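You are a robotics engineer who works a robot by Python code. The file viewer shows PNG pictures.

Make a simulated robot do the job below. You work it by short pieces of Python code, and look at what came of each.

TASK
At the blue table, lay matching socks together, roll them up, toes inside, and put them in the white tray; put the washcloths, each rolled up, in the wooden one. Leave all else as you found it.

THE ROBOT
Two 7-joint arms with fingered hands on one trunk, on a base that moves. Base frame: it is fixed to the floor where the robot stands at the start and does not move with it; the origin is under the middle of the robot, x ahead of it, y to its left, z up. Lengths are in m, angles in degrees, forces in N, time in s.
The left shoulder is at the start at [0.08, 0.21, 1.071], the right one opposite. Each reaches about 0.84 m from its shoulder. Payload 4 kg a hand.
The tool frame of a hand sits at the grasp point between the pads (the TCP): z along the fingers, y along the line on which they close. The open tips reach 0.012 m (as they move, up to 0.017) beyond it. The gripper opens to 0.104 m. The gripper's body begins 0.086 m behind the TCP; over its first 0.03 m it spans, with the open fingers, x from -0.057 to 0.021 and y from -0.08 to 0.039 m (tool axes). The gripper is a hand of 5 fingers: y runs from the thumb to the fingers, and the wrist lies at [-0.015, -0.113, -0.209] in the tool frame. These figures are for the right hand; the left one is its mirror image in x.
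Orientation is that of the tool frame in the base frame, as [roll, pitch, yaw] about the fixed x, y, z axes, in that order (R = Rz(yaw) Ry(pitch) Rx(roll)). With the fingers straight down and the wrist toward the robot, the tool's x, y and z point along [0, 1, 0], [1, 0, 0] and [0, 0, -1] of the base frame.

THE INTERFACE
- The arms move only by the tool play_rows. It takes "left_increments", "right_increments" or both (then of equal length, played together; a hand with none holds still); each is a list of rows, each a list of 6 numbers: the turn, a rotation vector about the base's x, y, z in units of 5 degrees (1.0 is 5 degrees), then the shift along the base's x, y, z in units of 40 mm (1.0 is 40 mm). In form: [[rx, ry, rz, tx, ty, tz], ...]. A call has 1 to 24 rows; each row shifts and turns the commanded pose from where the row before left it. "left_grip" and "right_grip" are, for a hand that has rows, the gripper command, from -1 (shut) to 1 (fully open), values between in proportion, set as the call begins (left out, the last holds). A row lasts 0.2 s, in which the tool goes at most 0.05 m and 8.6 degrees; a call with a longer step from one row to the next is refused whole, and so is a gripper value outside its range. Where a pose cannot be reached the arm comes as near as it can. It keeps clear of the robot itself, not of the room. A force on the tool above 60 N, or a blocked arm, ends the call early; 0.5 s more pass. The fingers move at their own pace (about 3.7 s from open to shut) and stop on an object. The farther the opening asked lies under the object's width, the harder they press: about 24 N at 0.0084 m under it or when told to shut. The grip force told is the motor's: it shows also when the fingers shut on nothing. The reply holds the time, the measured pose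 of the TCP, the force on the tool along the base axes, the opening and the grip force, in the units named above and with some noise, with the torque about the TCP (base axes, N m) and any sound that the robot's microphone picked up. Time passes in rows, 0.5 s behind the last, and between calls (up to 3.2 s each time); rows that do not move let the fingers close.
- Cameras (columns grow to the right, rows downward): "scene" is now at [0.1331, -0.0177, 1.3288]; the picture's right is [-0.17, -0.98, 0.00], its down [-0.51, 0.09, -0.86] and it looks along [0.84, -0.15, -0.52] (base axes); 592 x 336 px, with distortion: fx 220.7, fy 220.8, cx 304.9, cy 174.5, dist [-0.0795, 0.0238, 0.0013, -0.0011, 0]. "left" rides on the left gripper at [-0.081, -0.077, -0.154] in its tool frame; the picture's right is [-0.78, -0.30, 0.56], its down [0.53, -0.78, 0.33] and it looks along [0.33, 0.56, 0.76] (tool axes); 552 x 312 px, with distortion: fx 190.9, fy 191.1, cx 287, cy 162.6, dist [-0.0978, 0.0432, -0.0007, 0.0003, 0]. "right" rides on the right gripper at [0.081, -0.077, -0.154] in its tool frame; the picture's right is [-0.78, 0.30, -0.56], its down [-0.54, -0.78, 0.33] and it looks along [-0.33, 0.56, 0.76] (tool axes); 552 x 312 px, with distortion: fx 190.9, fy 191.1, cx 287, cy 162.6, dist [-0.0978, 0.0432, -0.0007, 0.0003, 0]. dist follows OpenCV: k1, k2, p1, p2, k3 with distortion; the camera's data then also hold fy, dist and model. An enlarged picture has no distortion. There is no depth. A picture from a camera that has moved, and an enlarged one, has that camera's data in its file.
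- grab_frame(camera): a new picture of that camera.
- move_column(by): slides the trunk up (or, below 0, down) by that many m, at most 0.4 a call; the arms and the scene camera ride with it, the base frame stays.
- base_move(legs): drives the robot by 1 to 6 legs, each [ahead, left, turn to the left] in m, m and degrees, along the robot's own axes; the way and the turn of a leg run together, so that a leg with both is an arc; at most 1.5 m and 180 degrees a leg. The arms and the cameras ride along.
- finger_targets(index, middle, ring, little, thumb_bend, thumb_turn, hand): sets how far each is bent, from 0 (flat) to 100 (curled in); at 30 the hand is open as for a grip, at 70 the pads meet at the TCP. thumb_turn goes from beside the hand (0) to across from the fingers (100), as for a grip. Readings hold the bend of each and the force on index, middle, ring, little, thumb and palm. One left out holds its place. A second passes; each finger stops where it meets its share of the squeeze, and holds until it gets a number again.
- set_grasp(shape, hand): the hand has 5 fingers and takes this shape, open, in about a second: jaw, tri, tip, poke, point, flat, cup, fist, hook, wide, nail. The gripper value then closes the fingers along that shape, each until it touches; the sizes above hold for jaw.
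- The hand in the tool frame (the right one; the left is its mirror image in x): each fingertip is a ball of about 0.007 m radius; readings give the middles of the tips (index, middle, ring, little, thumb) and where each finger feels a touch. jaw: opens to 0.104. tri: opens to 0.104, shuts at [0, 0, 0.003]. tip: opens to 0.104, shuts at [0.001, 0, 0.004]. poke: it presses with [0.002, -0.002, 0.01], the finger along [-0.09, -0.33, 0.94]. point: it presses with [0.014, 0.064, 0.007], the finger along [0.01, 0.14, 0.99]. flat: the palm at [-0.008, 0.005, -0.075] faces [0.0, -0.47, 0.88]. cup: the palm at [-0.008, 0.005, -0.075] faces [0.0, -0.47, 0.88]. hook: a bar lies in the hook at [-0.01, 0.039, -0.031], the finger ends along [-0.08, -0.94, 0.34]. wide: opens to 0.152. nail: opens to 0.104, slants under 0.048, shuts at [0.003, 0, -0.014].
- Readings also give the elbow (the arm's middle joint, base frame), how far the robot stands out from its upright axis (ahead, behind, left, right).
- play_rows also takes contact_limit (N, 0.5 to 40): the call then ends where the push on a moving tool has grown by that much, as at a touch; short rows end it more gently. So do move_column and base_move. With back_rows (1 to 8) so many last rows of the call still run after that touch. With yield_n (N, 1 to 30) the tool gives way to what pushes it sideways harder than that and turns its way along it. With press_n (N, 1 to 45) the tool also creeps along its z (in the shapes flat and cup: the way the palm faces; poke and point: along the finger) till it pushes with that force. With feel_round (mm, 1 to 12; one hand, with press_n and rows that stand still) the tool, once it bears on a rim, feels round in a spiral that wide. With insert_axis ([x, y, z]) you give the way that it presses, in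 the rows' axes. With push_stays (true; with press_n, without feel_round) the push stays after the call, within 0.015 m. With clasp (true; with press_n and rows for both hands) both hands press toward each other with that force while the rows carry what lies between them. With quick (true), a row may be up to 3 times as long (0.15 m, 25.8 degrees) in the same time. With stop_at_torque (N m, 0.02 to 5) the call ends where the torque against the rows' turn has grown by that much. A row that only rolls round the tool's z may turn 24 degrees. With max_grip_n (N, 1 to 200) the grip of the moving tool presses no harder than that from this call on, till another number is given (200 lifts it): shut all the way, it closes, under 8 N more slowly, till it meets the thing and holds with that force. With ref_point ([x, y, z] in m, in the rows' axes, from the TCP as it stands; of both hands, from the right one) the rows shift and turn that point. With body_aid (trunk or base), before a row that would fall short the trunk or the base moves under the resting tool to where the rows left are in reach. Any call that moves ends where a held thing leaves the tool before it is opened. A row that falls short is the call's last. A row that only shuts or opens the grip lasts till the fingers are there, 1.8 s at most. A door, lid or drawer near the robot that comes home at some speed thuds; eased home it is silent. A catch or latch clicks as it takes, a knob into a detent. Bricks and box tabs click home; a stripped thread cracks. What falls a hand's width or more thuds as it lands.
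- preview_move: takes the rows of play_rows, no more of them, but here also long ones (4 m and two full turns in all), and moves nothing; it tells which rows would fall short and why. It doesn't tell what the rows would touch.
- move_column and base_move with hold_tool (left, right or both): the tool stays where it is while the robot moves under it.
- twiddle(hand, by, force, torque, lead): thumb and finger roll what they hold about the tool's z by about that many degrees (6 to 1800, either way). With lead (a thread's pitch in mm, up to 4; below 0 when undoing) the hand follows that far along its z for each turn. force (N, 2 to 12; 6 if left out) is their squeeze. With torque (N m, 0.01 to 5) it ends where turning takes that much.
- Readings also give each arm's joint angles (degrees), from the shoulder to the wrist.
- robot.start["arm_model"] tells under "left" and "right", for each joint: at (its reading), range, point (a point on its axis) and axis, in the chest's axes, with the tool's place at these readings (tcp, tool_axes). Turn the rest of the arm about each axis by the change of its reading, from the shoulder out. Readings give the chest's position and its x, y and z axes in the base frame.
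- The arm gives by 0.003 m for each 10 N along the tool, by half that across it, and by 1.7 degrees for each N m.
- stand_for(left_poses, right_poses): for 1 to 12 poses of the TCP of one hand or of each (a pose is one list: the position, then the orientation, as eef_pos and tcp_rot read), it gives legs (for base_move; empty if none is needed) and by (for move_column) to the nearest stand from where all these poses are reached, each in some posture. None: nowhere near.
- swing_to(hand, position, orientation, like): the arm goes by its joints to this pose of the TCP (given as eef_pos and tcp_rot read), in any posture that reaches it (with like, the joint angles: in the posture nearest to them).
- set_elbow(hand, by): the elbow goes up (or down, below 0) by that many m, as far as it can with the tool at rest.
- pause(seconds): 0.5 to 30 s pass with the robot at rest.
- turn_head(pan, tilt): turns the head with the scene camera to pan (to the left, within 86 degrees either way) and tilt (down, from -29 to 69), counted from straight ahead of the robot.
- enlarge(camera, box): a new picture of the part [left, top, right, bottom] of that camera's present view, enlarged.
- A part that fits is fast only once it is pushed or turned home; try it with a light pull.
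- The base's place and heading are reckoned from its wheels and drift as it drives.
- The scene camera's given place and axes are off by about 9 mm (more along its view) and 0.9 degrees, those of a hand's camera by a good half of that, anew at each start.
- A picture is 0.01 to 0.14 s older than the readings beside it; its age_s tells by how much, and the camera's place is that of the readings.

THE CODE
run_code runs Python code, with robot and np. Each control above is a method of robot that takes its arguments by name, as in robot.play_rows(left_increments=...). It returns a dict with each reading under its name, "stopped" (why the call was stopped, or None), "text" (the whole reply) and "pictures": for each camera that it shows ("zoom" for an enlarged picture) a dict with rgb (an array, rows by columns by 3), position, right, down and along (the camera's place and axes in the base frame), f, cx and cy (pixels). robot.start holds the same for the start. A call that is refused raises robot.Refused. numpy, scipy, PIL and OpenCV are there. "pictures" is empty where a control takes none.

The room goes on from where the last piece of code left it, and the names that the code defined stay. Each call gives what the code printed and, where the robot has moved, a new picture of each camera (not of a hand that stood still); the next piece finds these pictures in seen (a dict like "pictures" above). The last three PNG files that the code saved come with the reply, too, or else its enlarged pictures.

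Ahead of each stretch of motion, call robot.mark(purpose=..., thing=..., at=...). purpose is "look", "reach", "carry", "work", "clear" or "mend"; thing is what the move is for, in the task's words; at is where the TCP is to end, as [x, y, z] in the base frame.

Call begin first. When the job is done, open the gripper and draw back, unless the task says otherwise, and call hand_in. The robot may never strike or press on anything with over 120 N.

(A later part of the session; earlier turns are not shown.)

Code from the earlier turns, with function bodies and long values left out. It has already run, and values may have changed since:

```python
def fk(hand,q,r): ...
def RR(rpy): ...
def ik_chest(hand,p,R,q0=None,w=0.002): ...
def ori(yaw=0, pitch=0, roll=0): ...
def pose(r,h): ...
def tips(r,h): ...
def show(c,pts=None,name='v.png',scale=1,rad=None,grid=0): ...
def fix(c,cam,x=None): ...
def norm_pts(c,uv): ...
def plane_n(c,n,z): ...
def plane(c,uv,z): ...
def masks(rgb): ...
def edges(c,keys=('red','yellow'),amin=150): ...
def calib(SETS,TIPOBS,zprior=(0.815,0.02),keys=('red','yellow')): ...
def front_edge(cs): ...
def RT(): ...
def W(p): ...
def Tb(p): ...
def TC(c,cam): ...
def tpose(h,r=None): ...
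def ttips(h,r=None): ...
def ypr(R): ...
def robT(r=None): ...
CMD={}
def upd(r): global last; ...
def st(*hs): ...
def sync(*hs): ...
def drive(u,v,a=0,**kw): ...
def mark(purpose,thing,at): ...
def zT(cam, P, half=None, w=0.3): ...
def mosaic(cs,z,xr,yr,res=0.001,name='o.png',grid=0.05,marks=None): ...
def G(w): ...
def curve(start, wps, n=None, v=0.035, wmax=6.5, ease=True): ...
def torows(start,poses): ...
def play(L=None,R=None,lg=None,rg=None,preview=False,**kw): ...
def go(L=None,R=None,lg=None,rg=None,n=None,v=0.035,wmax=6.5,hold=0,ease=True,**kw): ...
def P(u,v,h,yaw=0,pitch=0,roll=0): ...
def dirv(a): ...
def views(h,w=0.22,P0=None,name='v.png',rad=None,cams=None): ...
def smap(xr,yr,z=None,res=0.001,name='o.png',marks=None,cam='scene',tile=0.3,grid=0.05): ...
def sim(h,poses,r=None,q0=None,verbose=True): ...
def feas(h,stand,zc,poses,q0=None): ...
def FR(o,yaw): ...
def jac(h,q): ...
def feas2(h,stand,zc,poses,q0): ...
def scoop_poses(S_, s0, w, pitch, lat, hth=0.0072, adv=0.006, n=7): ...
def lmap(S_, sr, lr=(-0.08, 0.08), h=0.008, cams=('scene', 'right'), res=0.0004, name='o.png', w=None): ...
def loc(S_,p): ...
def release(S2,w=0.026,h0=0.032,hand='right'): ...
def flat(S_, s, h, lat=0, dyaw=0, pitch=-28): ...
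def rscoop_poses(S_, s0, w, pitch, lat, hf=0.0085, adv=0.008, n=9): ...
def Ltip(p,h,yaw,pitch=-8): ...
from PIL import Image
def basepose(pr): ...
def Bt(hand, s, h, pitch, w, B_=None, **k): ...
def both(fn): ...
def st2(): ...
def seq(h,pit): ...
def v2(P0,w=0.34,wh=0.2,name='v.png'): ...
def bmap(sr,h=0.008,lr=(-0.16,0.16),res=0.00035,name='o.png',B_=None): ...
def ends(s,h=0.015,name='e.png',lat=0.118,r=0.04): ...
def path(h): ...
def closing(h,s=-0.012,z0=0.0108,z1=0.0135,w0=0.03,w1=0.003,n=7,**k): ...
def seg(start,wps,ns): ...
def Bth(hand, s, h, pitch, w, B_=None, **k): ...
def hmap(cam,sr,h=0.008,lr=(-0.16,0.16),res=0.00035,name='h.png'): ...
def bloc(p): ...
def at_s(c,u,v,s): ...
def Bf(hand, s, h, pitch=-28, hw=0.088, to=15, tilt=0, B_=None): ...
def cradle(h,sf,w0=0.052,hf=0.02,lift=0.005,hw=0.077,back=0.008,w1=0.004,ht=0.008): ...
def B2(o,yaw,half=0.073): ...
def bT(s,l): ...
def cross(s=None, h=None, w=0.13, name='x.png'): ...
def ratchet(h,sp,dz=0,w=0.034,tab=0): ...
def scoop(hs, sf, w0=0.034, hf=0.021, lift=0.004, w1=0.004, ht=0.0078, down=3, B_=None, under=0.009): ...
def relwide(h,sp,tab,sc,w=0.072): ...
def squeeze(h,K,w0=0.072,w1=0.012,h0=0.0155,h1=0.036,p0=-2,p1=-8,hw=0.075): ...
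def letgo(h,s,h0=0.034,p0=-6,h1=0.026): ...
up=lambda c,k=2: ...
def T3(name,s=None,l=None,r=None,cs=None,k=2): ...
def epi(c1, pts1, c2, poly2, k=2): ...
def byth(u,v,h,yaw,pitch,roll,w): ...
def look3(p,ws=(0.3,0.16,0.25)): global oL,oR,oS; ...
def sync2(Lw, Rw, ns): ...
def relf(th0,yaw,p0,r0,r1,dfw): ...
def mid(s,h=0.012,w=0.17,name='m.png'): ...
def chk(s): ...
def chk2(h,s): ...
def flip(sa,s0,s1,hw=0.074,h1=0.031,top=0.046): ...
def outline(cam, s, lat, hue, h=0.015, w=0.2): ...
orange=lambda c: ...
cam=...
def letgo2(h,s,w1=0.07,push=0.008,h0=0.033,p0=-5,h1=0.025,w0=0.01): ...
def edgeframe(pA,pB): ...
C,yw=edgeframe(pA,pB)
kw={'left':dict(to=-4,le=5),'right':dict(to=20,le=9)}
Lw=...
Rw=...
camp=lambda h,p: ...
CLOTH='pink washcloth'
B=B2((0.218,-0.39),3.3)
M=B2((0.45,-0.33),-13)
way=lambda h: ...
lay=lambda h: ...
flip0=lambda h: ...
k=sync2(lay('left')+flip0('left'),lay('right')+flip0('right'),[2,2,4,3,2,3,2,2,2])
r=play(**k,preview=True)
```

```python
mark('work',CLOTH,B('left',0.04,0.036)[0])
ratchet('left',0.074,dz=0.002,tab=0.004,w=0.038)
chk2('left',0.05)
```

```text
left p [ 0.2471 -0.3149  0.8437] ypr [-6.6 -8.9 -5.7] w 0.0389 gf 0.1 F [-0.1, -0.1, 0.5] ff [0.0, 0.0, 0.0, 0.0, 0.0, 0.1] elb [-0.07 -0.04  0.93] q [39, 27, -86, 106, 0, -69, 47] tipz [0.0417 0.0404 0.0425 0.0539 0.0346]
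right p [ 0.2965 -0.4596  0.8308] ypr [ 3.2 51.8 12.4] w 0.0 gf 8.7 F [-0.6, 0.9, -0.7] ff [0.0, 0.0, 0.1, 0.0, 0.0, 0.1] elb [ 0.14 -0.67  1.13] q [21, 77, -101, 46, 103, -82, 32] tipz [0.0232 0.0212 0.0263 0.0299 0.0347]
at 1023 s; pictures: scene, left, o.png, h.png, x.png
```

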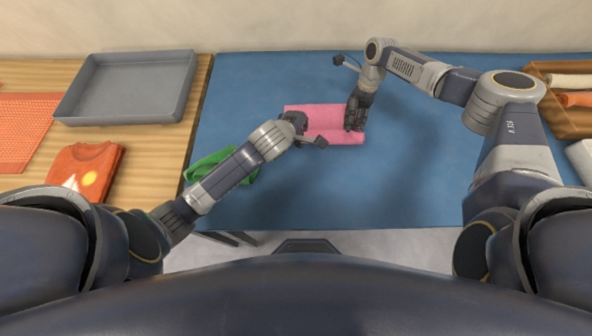

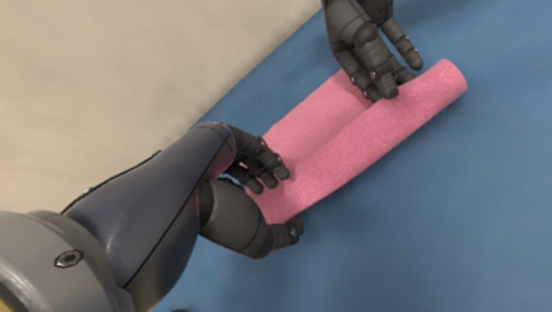

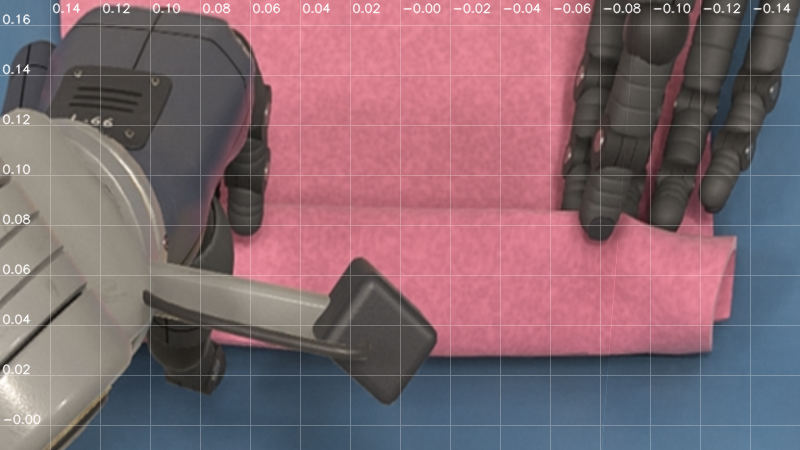

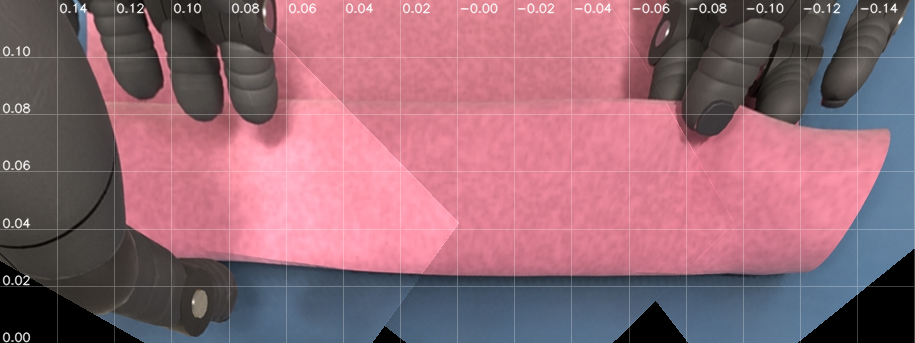

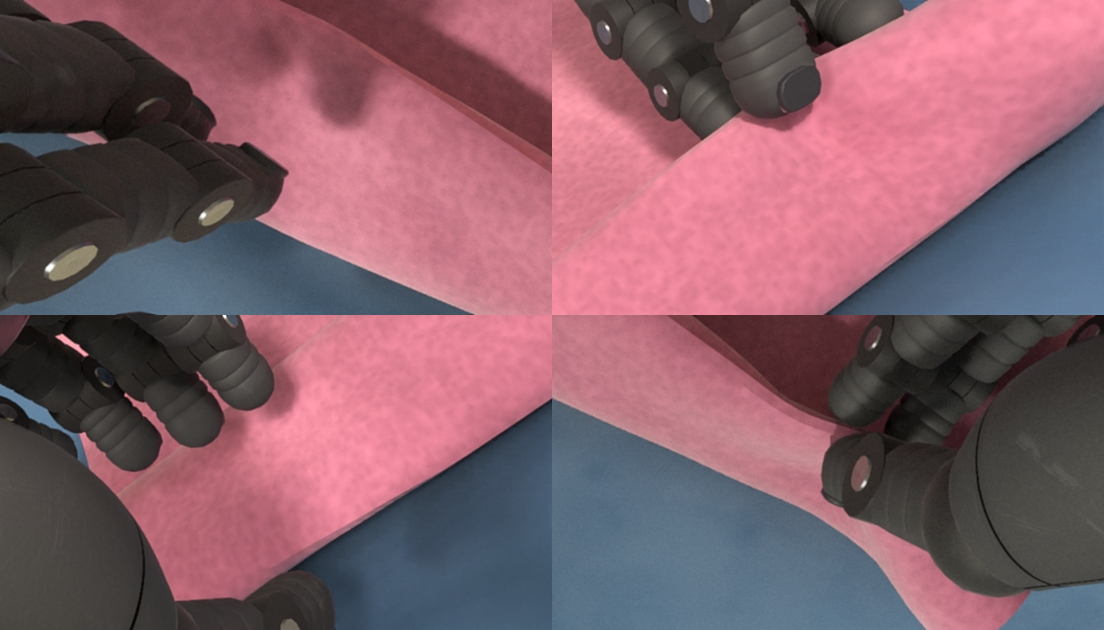

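```python
def rearinfo(s,lats,hue,cams=('scene','left','right')):
    for lat in lats:
        for cm in cams:
            try:
                a,b,x,h,ok=outline(cm,s,lat,hue,h=0.008,w=0.14)[0];print(lat,cm,'tan',round((x-a)/(b-h),2),'s',round(x,4),ok)
            except Exception as e: print(lat,cm,e)
pink=lambda c:(c[:,0]>c[:,2]+12)&(c[:,0]>c[:,1]+20)
rearinfo(0.05,(0.055,0.03,-0.03),pink)
Image.fromarray(up(zT('left',B('left',0.035,0.01,hw=0.06)[0],w=0.1))).save('l.png')
```

```text
0.055 scene tan 0.65 s 0.0499 True
0.055 left tan 0.6 s 0.0298 True
0.055 right tan -0.7 s 0.0265 True
0.03 scene tan 0.65 s 0.0499 True
0.03 left tan 0.58 s 0.0274 True
0.03 right tan -0.69 s 0.0277 True
-0.03 scene tan 0.62 s 0.028 True
-0.03 left tan 0.58 s 0.0259 True
-0.03 right tan -0.69 s 0.0289 True
at 1023 s; pictures: l.png
```

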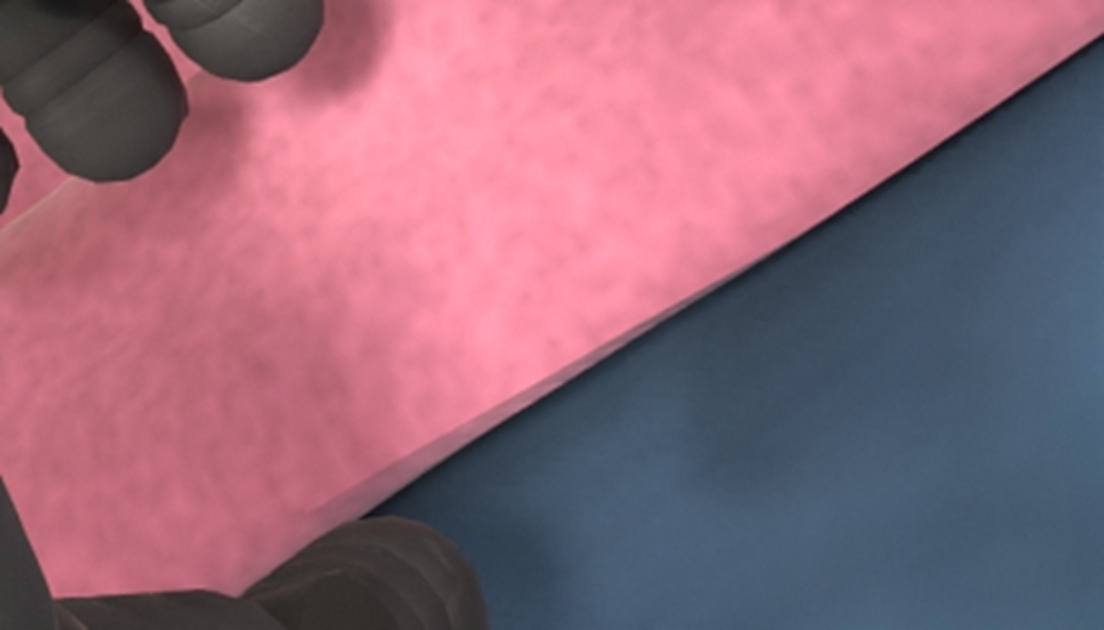

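```python
scoop(['left'],{'left':0.067},w0=0.038,hf=0.017,lift=0.002,under=0.007,ht=0.0073)
st2();cross(0.055,0.018,w=0.14)
```

```text
left p [ 0.268  -0.3134  0.8214] ypr [ -7.4 -21.1  -3.2] w 0.0 gf 8.6 F [-1.2, -1.3, 0.8] ff [0.1, 0.0, 0.0, 0.0, 0.1, 0.1] elb [-0.11 -0.04  0.92] q [52, 21, -99, 101, -19, -52, 52] tipz [0.017  0.0169 0.0169 0.0288 0.0115]
right p [ 0.2959 -0.4594  0.8311] ypr [ 3.2 51.8 12.4] w 0.0 gf 8.9 F [-0.7, 1.1, -0.7] ff [0.0, 0.1, 0.0, 0.1, 0.1, 0.1] elb [ 0.14 -0.67  1.13] q [21, 77, -101, 46, 103, -82, 32] tipz [0.0235 0.0215 0.0266 0.0302 0.035 ]
at 1026 s; pictures: scene, left, x.png
```

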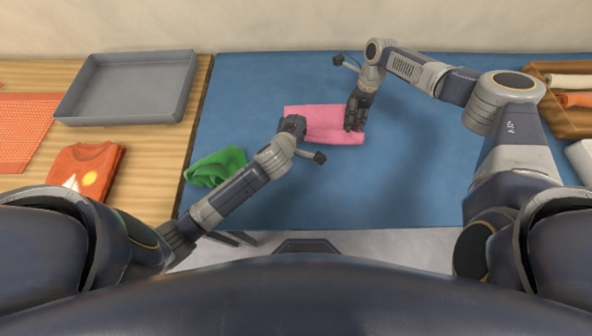

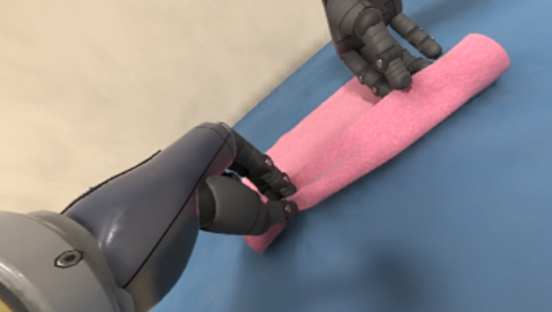

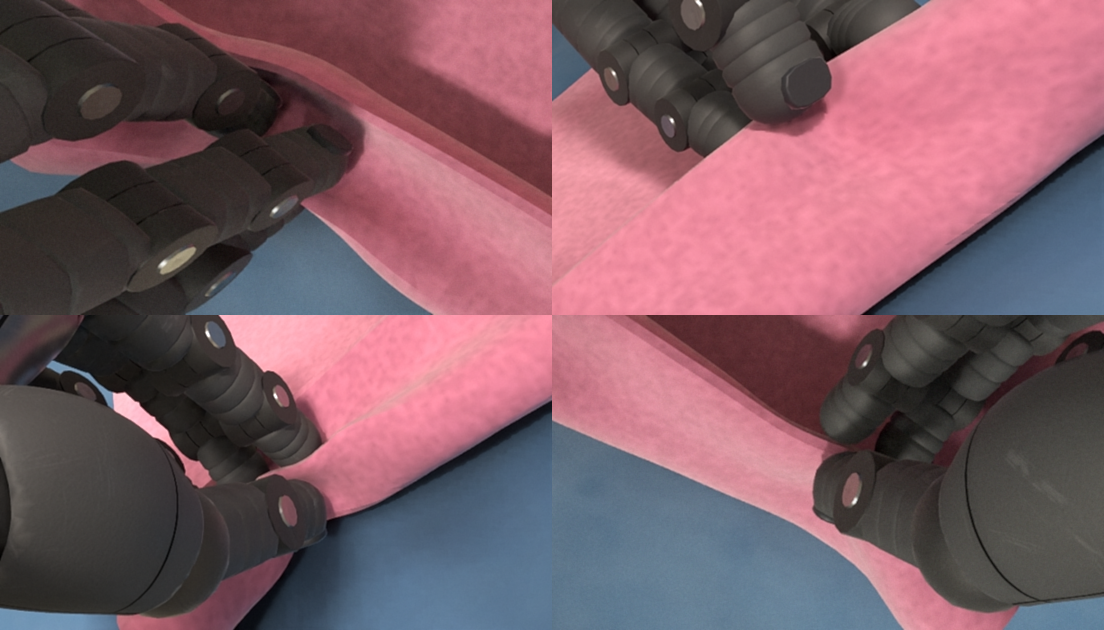

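```python
def bite(h):
    p,R=tpose(h);t=(ttips(h)-p)@R;return np.round(t,4)
print(bite('left'));print(bite('right'))
Image.fromarray(up(zT('left',B('left',0.052,0.018,hw=0.07)[0],w=0.09))).save('l.png')
Image.fromarray(up(zT('right',B('left',0.055,0.018,hw=0.07)[0],w=0.12))).save('r.png')
ends(0.055,0.015,lat=0.125)
```

```text
[[-0.0058  0.0049  0.0048]
 [ 0.0106  0.005   0.004 ]
 [ 0.027   0.0005  0.0014]
 [ 0.0435  0.0022 -0.0117]
 [ 0.0003 -0.0112  0.0041]]
[[ 0.0056  0.005   0.004 ]
 [-0.0111  0.0049  0.0037]
 [-0.0268 -0.0012 -0.0002]
 [-0.0428  0.0004 -0.0118]
 [ 0.0001 -0.0109  0.0045]]
at 1026 s; pictures: l.png, r.png, e.png
```

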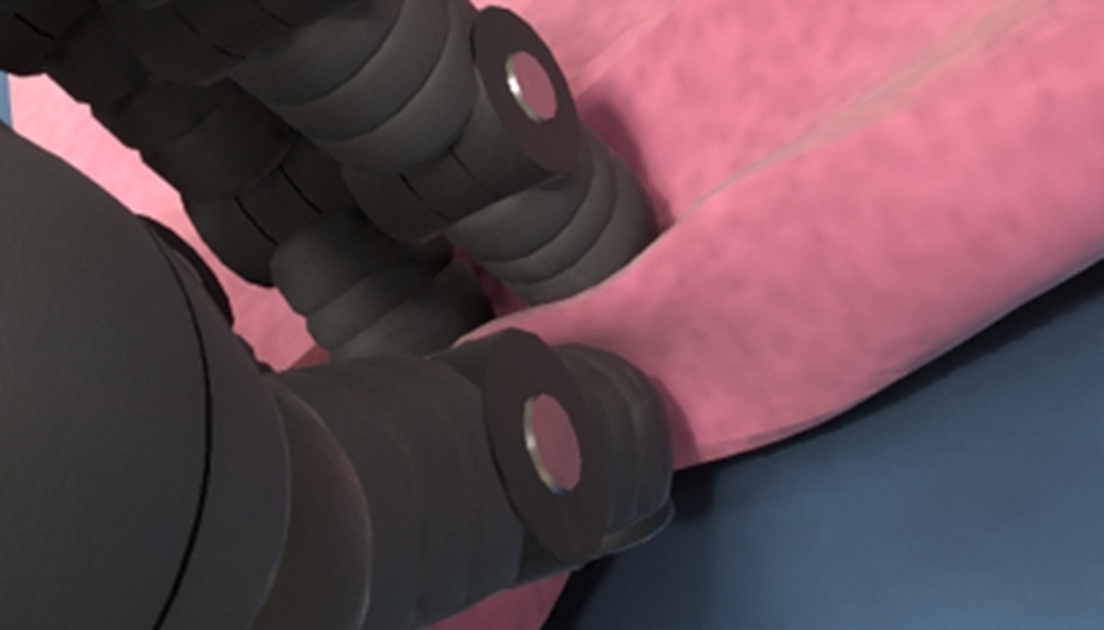

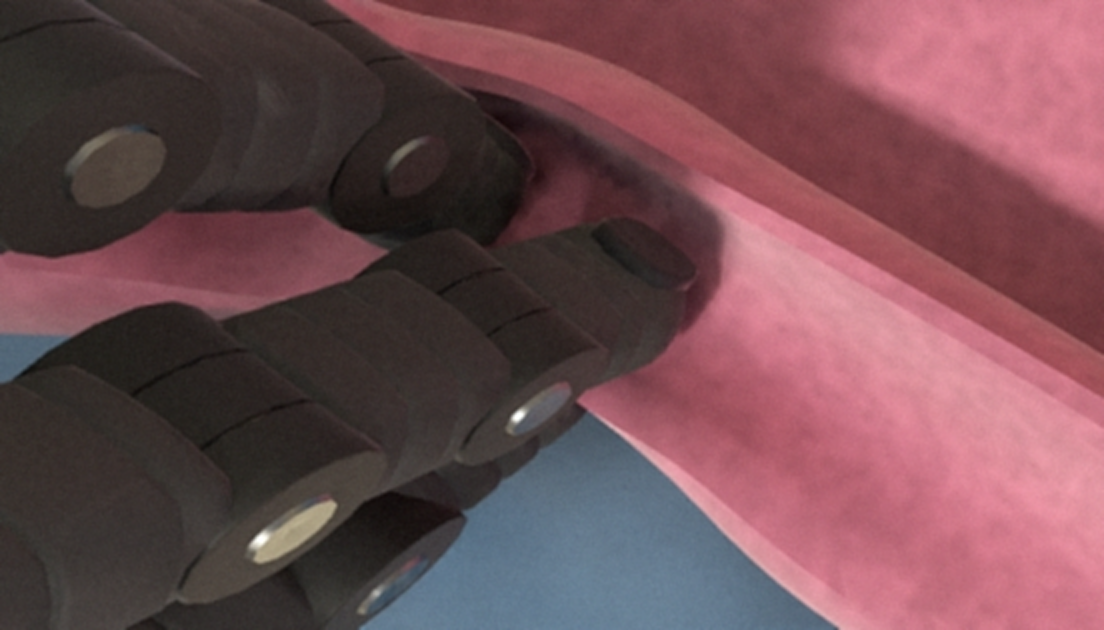

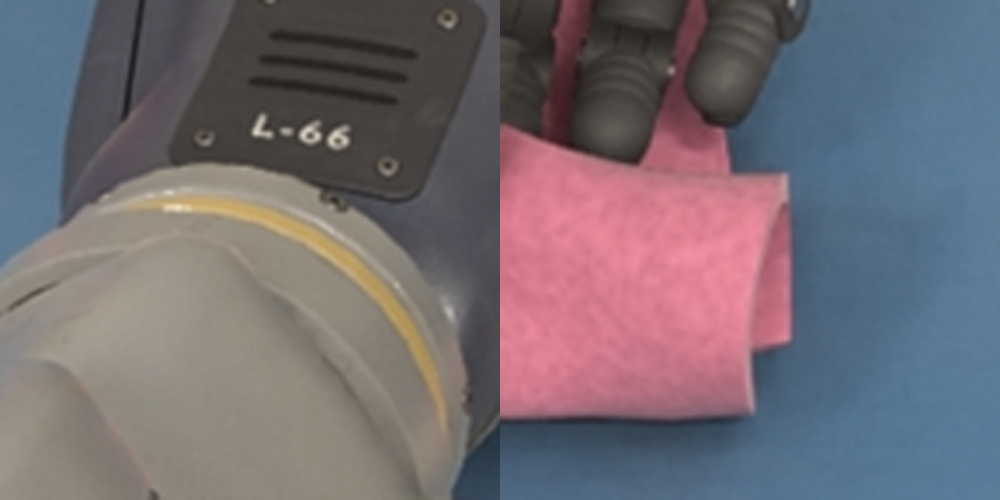

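```python
mark('work',CLOTH,B('right',0.04,0.036)[0])
ratchet('right',0.074,dz=0.002,tab=0.004,w=0.038)
chk2('right',0.05)
```

```text
left p [ 0.2682 -0.3133  0.8213] ypr [ -7.4 -21.1  -3.1] w 0.0 gf 8.1 F [-1.1, -1.3, 0.9] ff [0.0, 0.0, 0.0, 0.1, 0.1, 0.0] elb [-0.11 -0.04  0.92] q [52, 21, -99, 101, -19, -52, 52] tipz [0.0169 0.0168 0.0168 0.0288 0.0124]
right p [ 0.2552 -0.4602  0.8435] ypr [13.3 -8.8  5.7] w 0.0392 gf 0.0 F [-0.3, -1.1, 1.5] ff [0.0, 0.0, 0.0, 0.1, 0.1, 0.1] elb [ 0.03 -0.8   1.11] q [56, 71, -118, 112, 14, -49, 81] tipz [0.0418 0.0405 0.0427 0.0531 0.0336]
at 1029 s; pictures: scene, right, o.png, h.png, x.png
```

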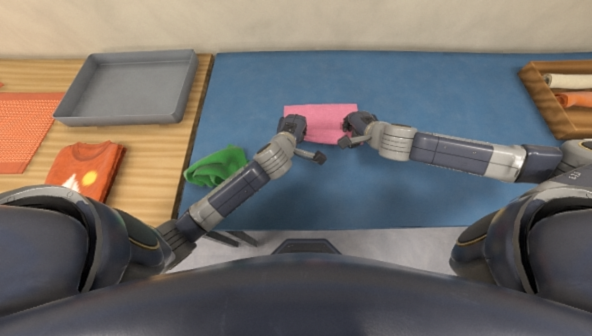

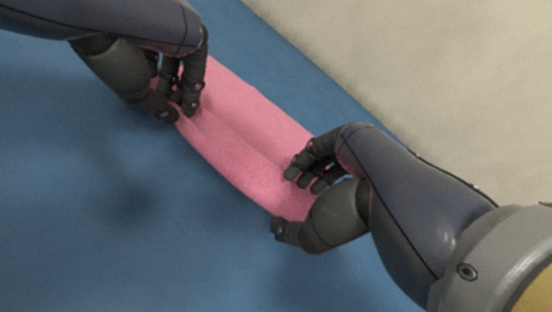

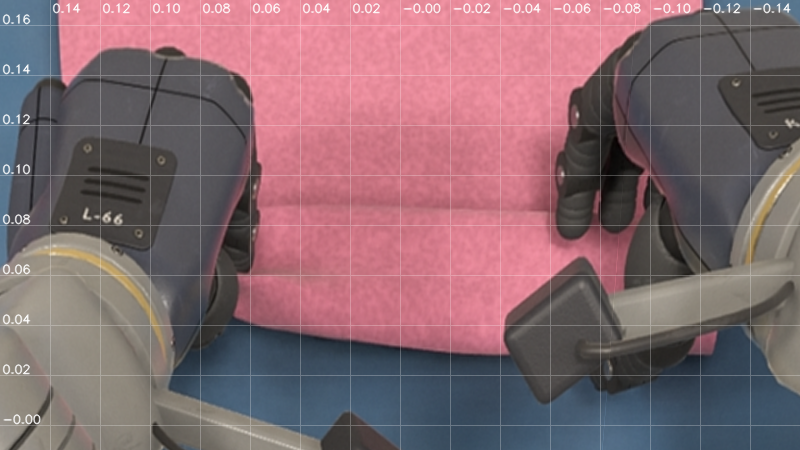

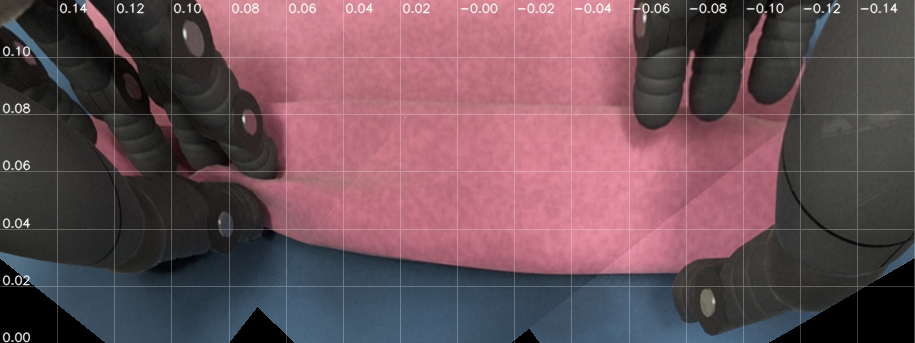

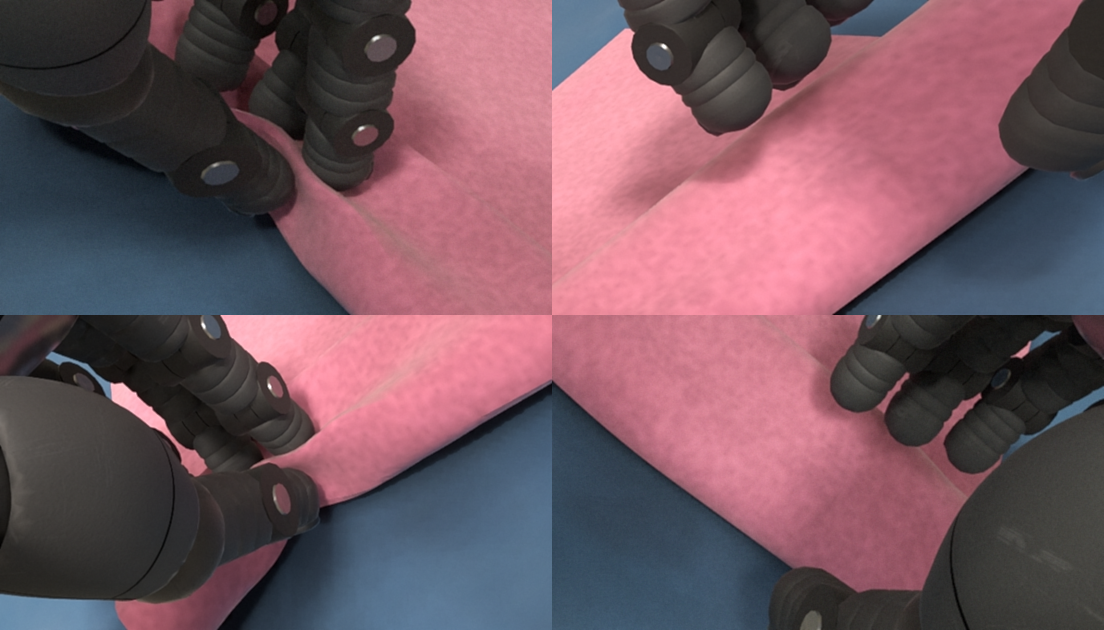

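```python
scoop(['right'],{'right':0.065},w0=0.038,hf=0.017,lift=0.002,under=0.007,ht=0.008)
st2();print(bite('right'));cross(0.055,0.018,w=0.14,name='x0.png')
gap=lambda h:bite(h)[:2,1].mean()-bite(h)[4,1]
print(gap('left'),gap('right'))
```

```text
left p [ 0.2679 -0.3134  0.8215] ypr [ -7.4 -21.2  -3.2] w 0.0 gf 8.4 F [-0.6, -1.9, 0.8] ff [0.0, 0.1, 0.0, 0.1, 0.1, 0.1] elb [-0.11 -0.04  0.92] q [52, 21, -99, 101, -19, -52, 52] tipz [0.0171 0.017  0.017  0.0289 0.0126]
right p [ 0.2735 -0.4589  0.8219] ypr [ 13.8 -21.4   3.1] w 0.0 gf 2.6 F [-1.6, 0.7, 1.5] ff [0.0, 0.0, 0.0, 0.0, 0.0, 0.0] elb [-0.01 -0.8   1.05] q [63, 58, -124, 107, -15, -45, 86] tipz [0.0175 0.016  0.0193 0.0293 0.012 ]
[[ 0.0067  0.0018  0.0036]
 [-0.0116  0.0049  0.0055]
 [-0.027   0.0013 -0.0003]
 [-0.0432  0.0024 -0.0115]
 [ 0.0008 -0.0114  0.0041]]
0.01545 0.01475
at 1032 s; pictures: scene, right, x0.png
```

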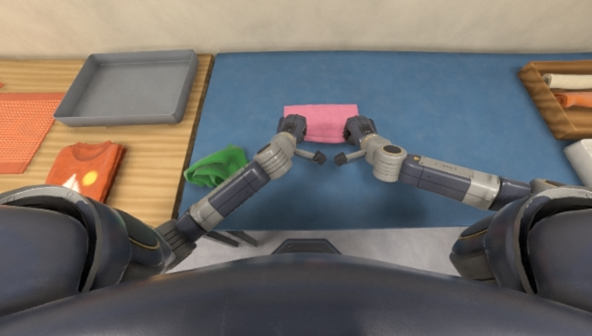

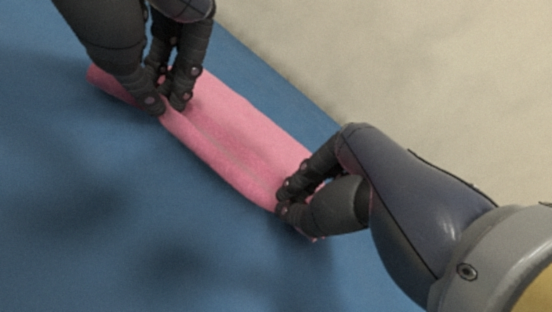

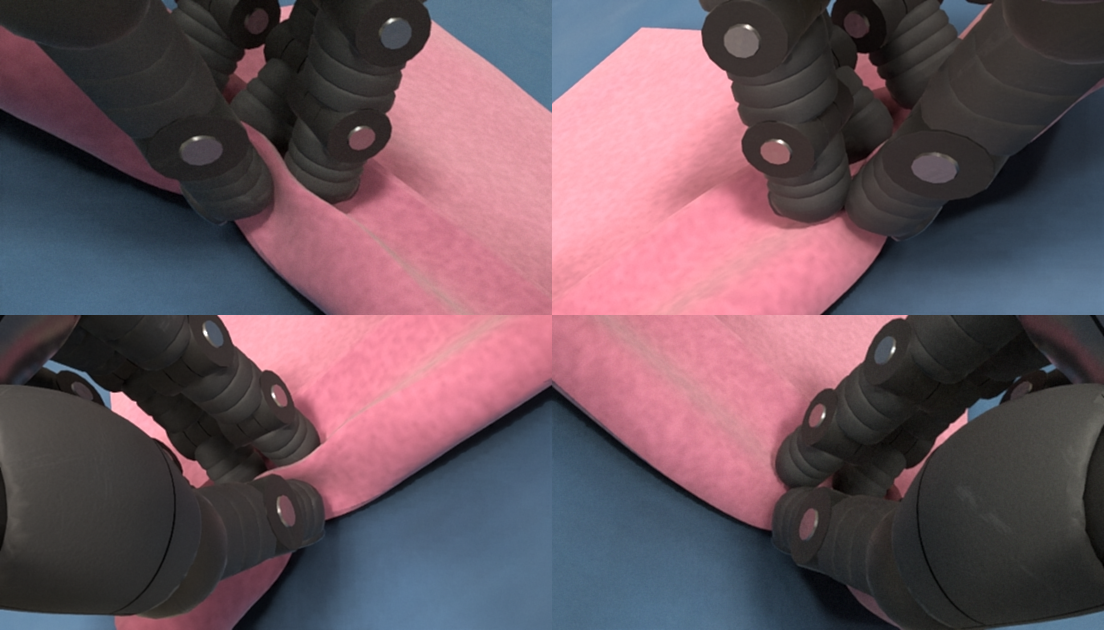

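```python
Image.fromarray(up(zT('left',B('right',0.052,0.016,hw=0.074)[0],w=0.09))).save('l.png')
Image.fromarray(up(zT('right',B('right',0.055,0.016,hw=0.074)[0],w=0.08))).save('r.png')
r=upd(robot.grab_frame(camera='right')) if 0 else None
hmap('left',(0.0,0.11),0.01)
```

```text
at 1032 s; pictures: l.png, r.png, h.png
```

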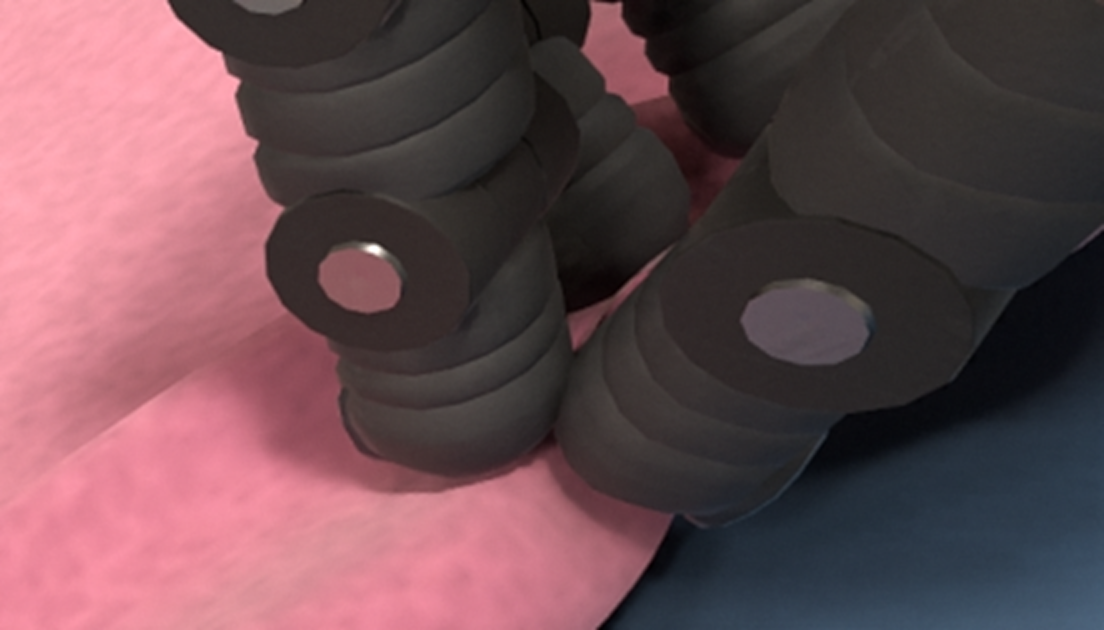

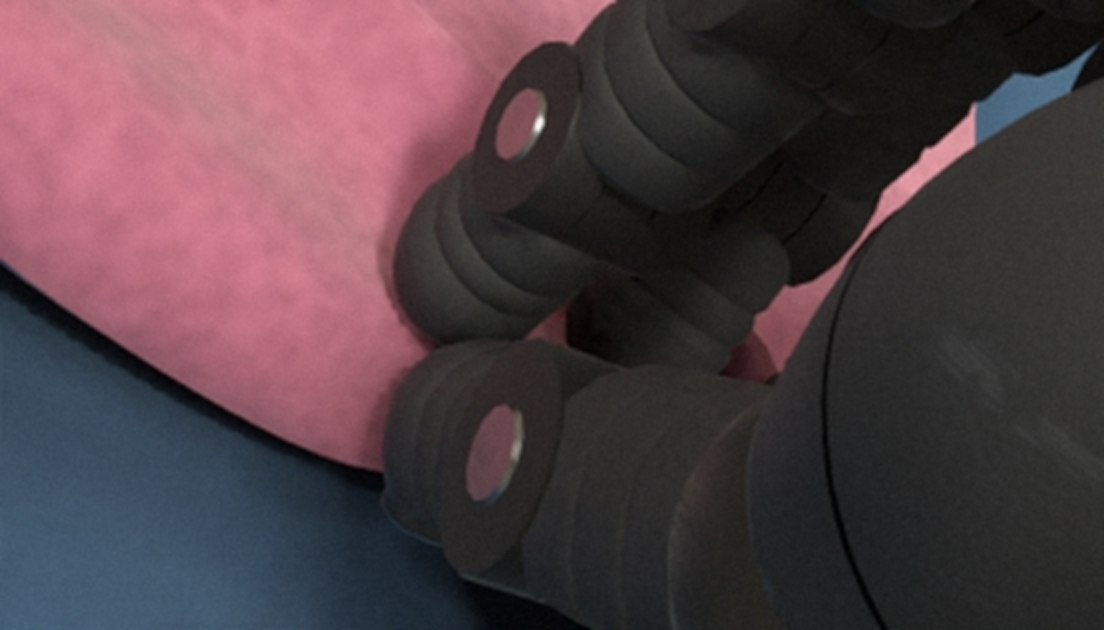

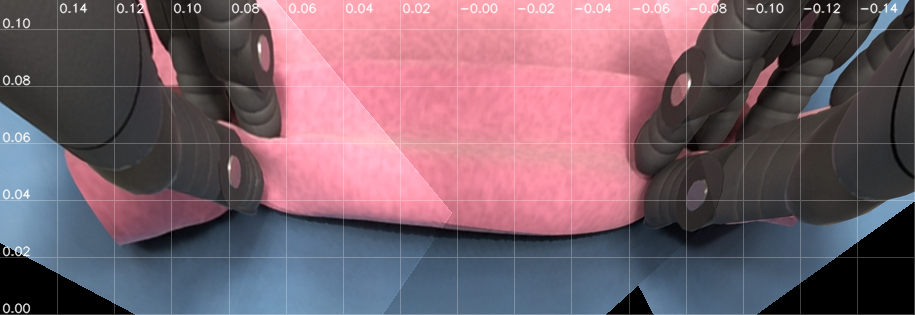

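```python
mark('mend',CLOTH,B('right',0.052,0.016)[0])
pit=lambda zt,zf,w:np.degrees(np.arcsin((zt-zf)/(w+0.015)))
rows=[]
for i in range(1,8):
    w=min(0.036,0.0056*(i-0.3));g=i/7;zf=0.019+0.003*np.sin(np.pi*g);zt=0.0125-0.003*g
    rows.append(Bt('right',0.062+0.003*g,zf,pit(zt,zf,w),w))
play(R=rows,rg=G(0.036))
hmap('right',(0.0,0.11),0.01);st2()
```

```text
left p [ 0.268  -0.3133  0.8215] ypr [ -7.4 -21.2  -3.1] w 0.0 gf 8.3 F [-0.6, -1.3, 1.0] ff [0.0, 0.0, 0.0, 0.1, 0.0, 0.0] elb [-0.11 -0.04  0.92] q [52, 21, -99, 101, -19, -52, 52] tipz [0.0171 0.017  0.017  0.029  0.0126]
right p [ 0.2616 -0.4599  0.8195] ypr [ 13.4 -10.8   5.2] w 0.0363 gf 0.1 F [-0.2, 0.8, 1.3] ff [0.0, 0.0, 0.0, 0.1, 0.0, 0.0] elb [ 0.02 -0.8   1.09] q [57, 66, -121, 108, 7, -46, 82] tipz [0.0183 0.0177 0.0199 0.0299 0.0102]
at 1034 s; pictures: scene, right, h.png
```

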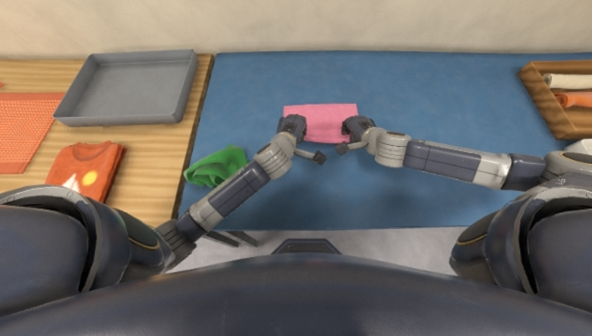

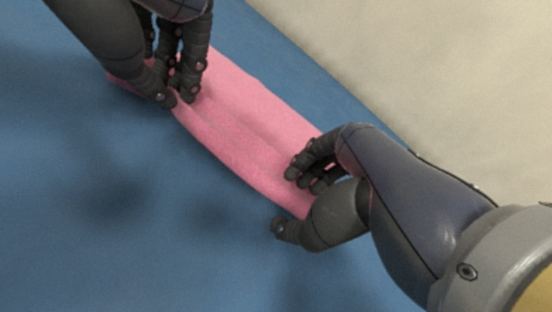

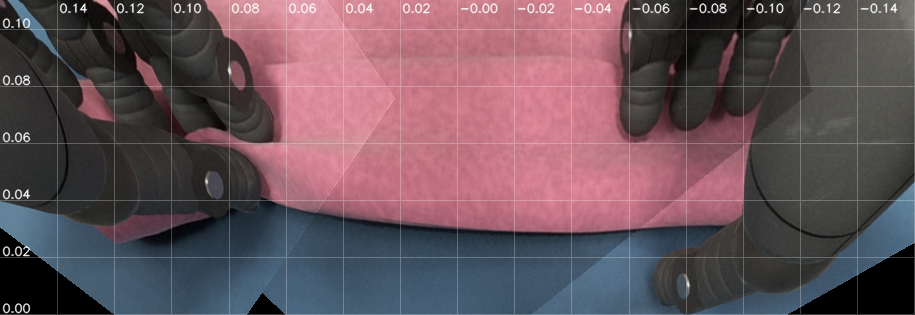

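```python
scoop(['right'],{'right':0.069},w0=0.036,hf=0.012,lift=0.004,under=0.005,ht=0.008,down=2)
st2();print(gap('left'),gap('right'));cross(0.055,0.018,w=0.14,name='x0.png')
```

```text
left p [ 0.2679 -0.3133  0.8215] ypr [ -7.4 -21.2  -3.2] w 0.0 gf 7.9 F [-0.6, -2.3, 1.2] ff [0.0, 0.0, 0.1, 0.1, 0.0, 0.0] elb [-0.11 -0.04  0.92] q [52, 21, -98, 101, -19, -52, 52] tipz [0.0171 0.017  0.017  0.0289 0.0126]
right p [ 0.2777 -0.4582  0.8207] ypr [ 13.8 -15.3   4.5] w 0.0 gf 6.4 F [-1.0, 1.5, 6.7] ff [0.0, 0.1, 0.1, 0.1, 0.0, 0.0] elb [ 0.02 -0.8   1.07] q [58, 63, -120, 106, 0, -45, 83] tipz [0.0165 0.0139 0.0161 0.0274 0.0109]
0.01545 0.01735
at 1037 s; pictures: scene, right, x0.png
```

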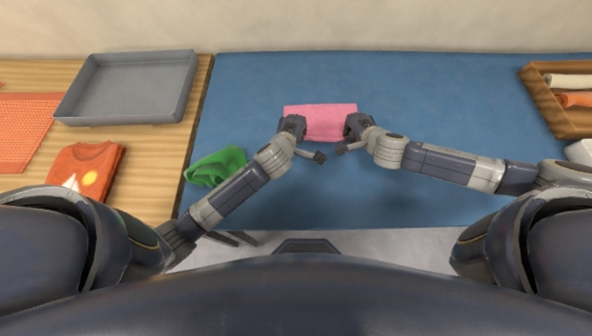

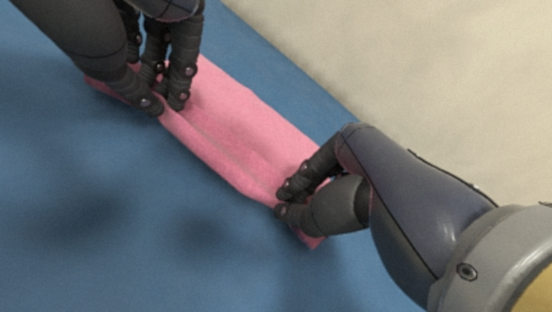

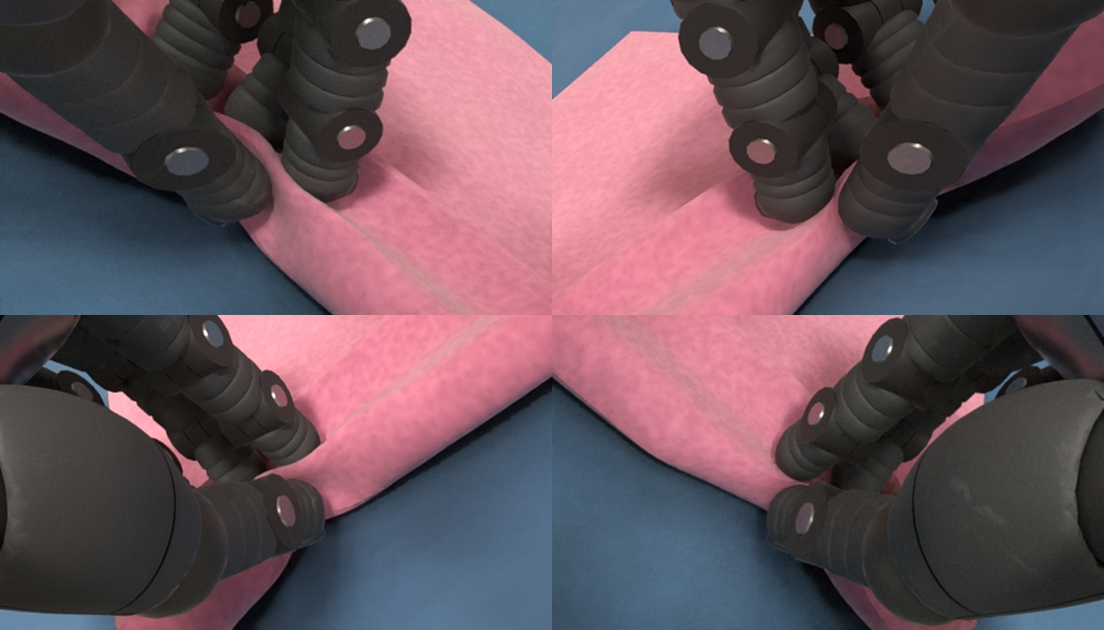

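```python
flip(0.055,0.046,0.098,top=0.042,h1=0.03)
print(gap('left'),gap('right'));chk(0.09)
```

```text
0.01455 0.013749999999999998
left p [ 0.3119 -0.3097  0.8322] ypr [  3.4  49.9 -12.6] w 0.0 gf 8.2 F [-1.2, 0.7, 1.4] ff [0.0, 0.1, 0.0, 0.0, 0.1, 0.0] elb [ 0.11 -0.12  1.06] q [-2, 64, -50, 32, 58, -93, 34] tipz [0.0251 0.0238 0.0251 0.0297 0.036 ]
right p [ 0.3207 -0.4583  0.8315] ypr [ 3.3 49.8 12.5] w 0.0 gf 7.8 F [-1.0, -0.1, 1.5] ff [0.1, 0.0, 0.0, 0.0, 0.1, 0.0] elb [ 0.15 -0.66  1.14] q [18, 79, -104, 40, 108, -80, 28] tipz [0.0265 0.0246 0.0258 0.0293 0.0365]
at 1042 s; pictures: scene, right, left, m.png, o.png, e.png
```

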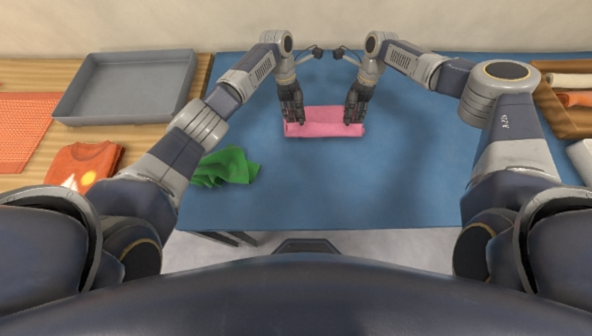

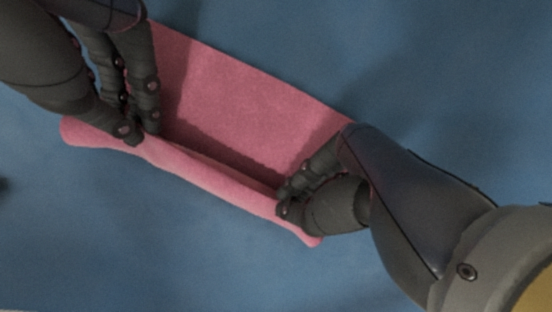

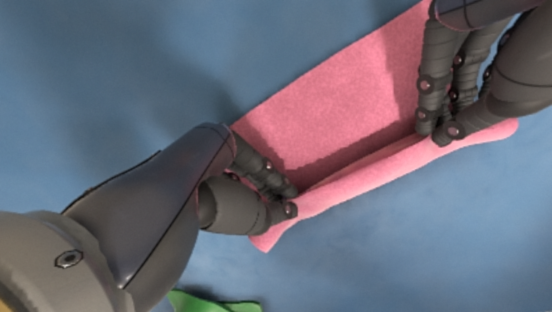

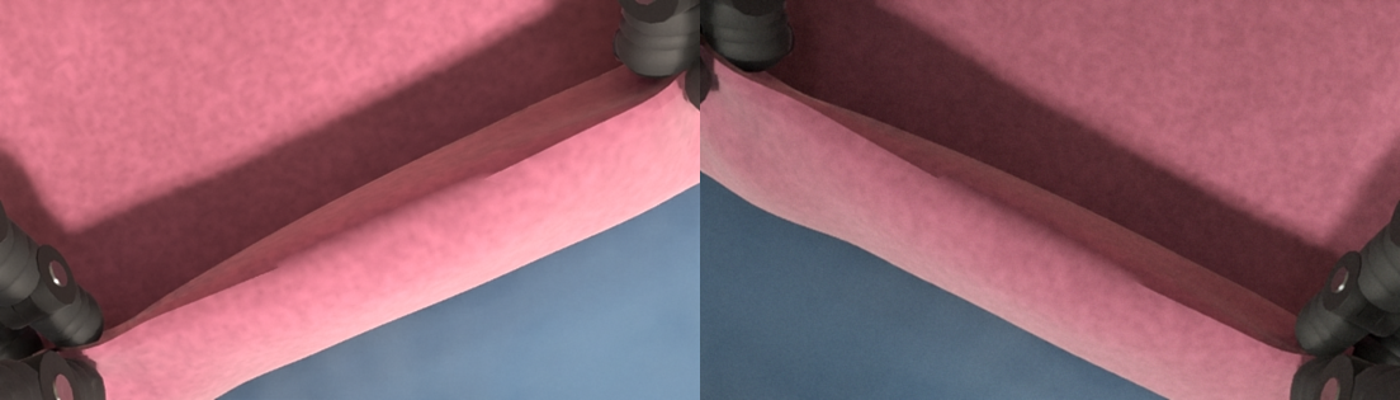

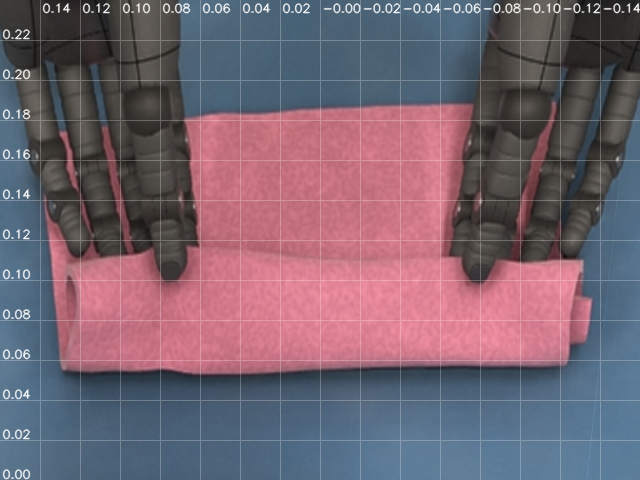

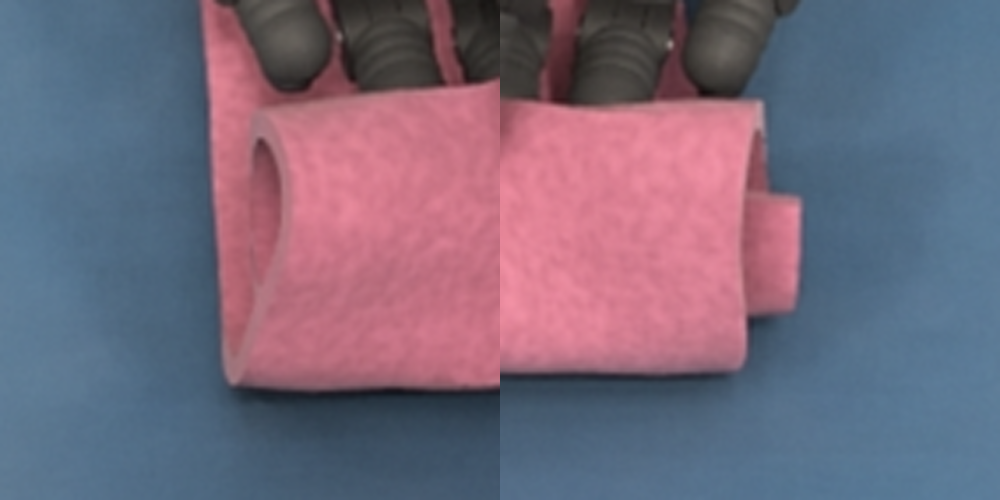

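```python
mark('work',CLOTH,B('left',0.065,0.04)[0])
ratchet('left',0.099,dz=0.002,tab=0.008,w=0.036)
chk2('left',0.075)
```

```text
left p [ 0.2731 -0.3129  0.8441] ypr [-6.4 -8.9 -5.7] w 0.0365 gf 0.1 F [-0.5, -1.3, 0.0] ff [0.0, 0.0, 0.1, 0.0, 0.0, 0.1] elb [-0.04 -0.03  0.94] q [35, 31, -81, 101, 3, -67, 48] tipz [0.0423 0.0412 0.0429 0.0535 0.0349]
right p [ 0.3205 -0.4577  0.8312] ypr [ 3.3 49.9 12.3] w 0.0 gf 7.9 F [-0.5, -0.5, 2.0] ff [0.0, 0.0, 0.0, 0.0, 0.0, 0.0] elb [ 0.15 -0.65  1.14] q [18, 78, -104, 39, 108, -80, 28] tipz [0.0262 0.0243 0.0256 0.0291 0.0362]
at 1044 s; pictures: scene, left, o.png, h.png, x.png
```

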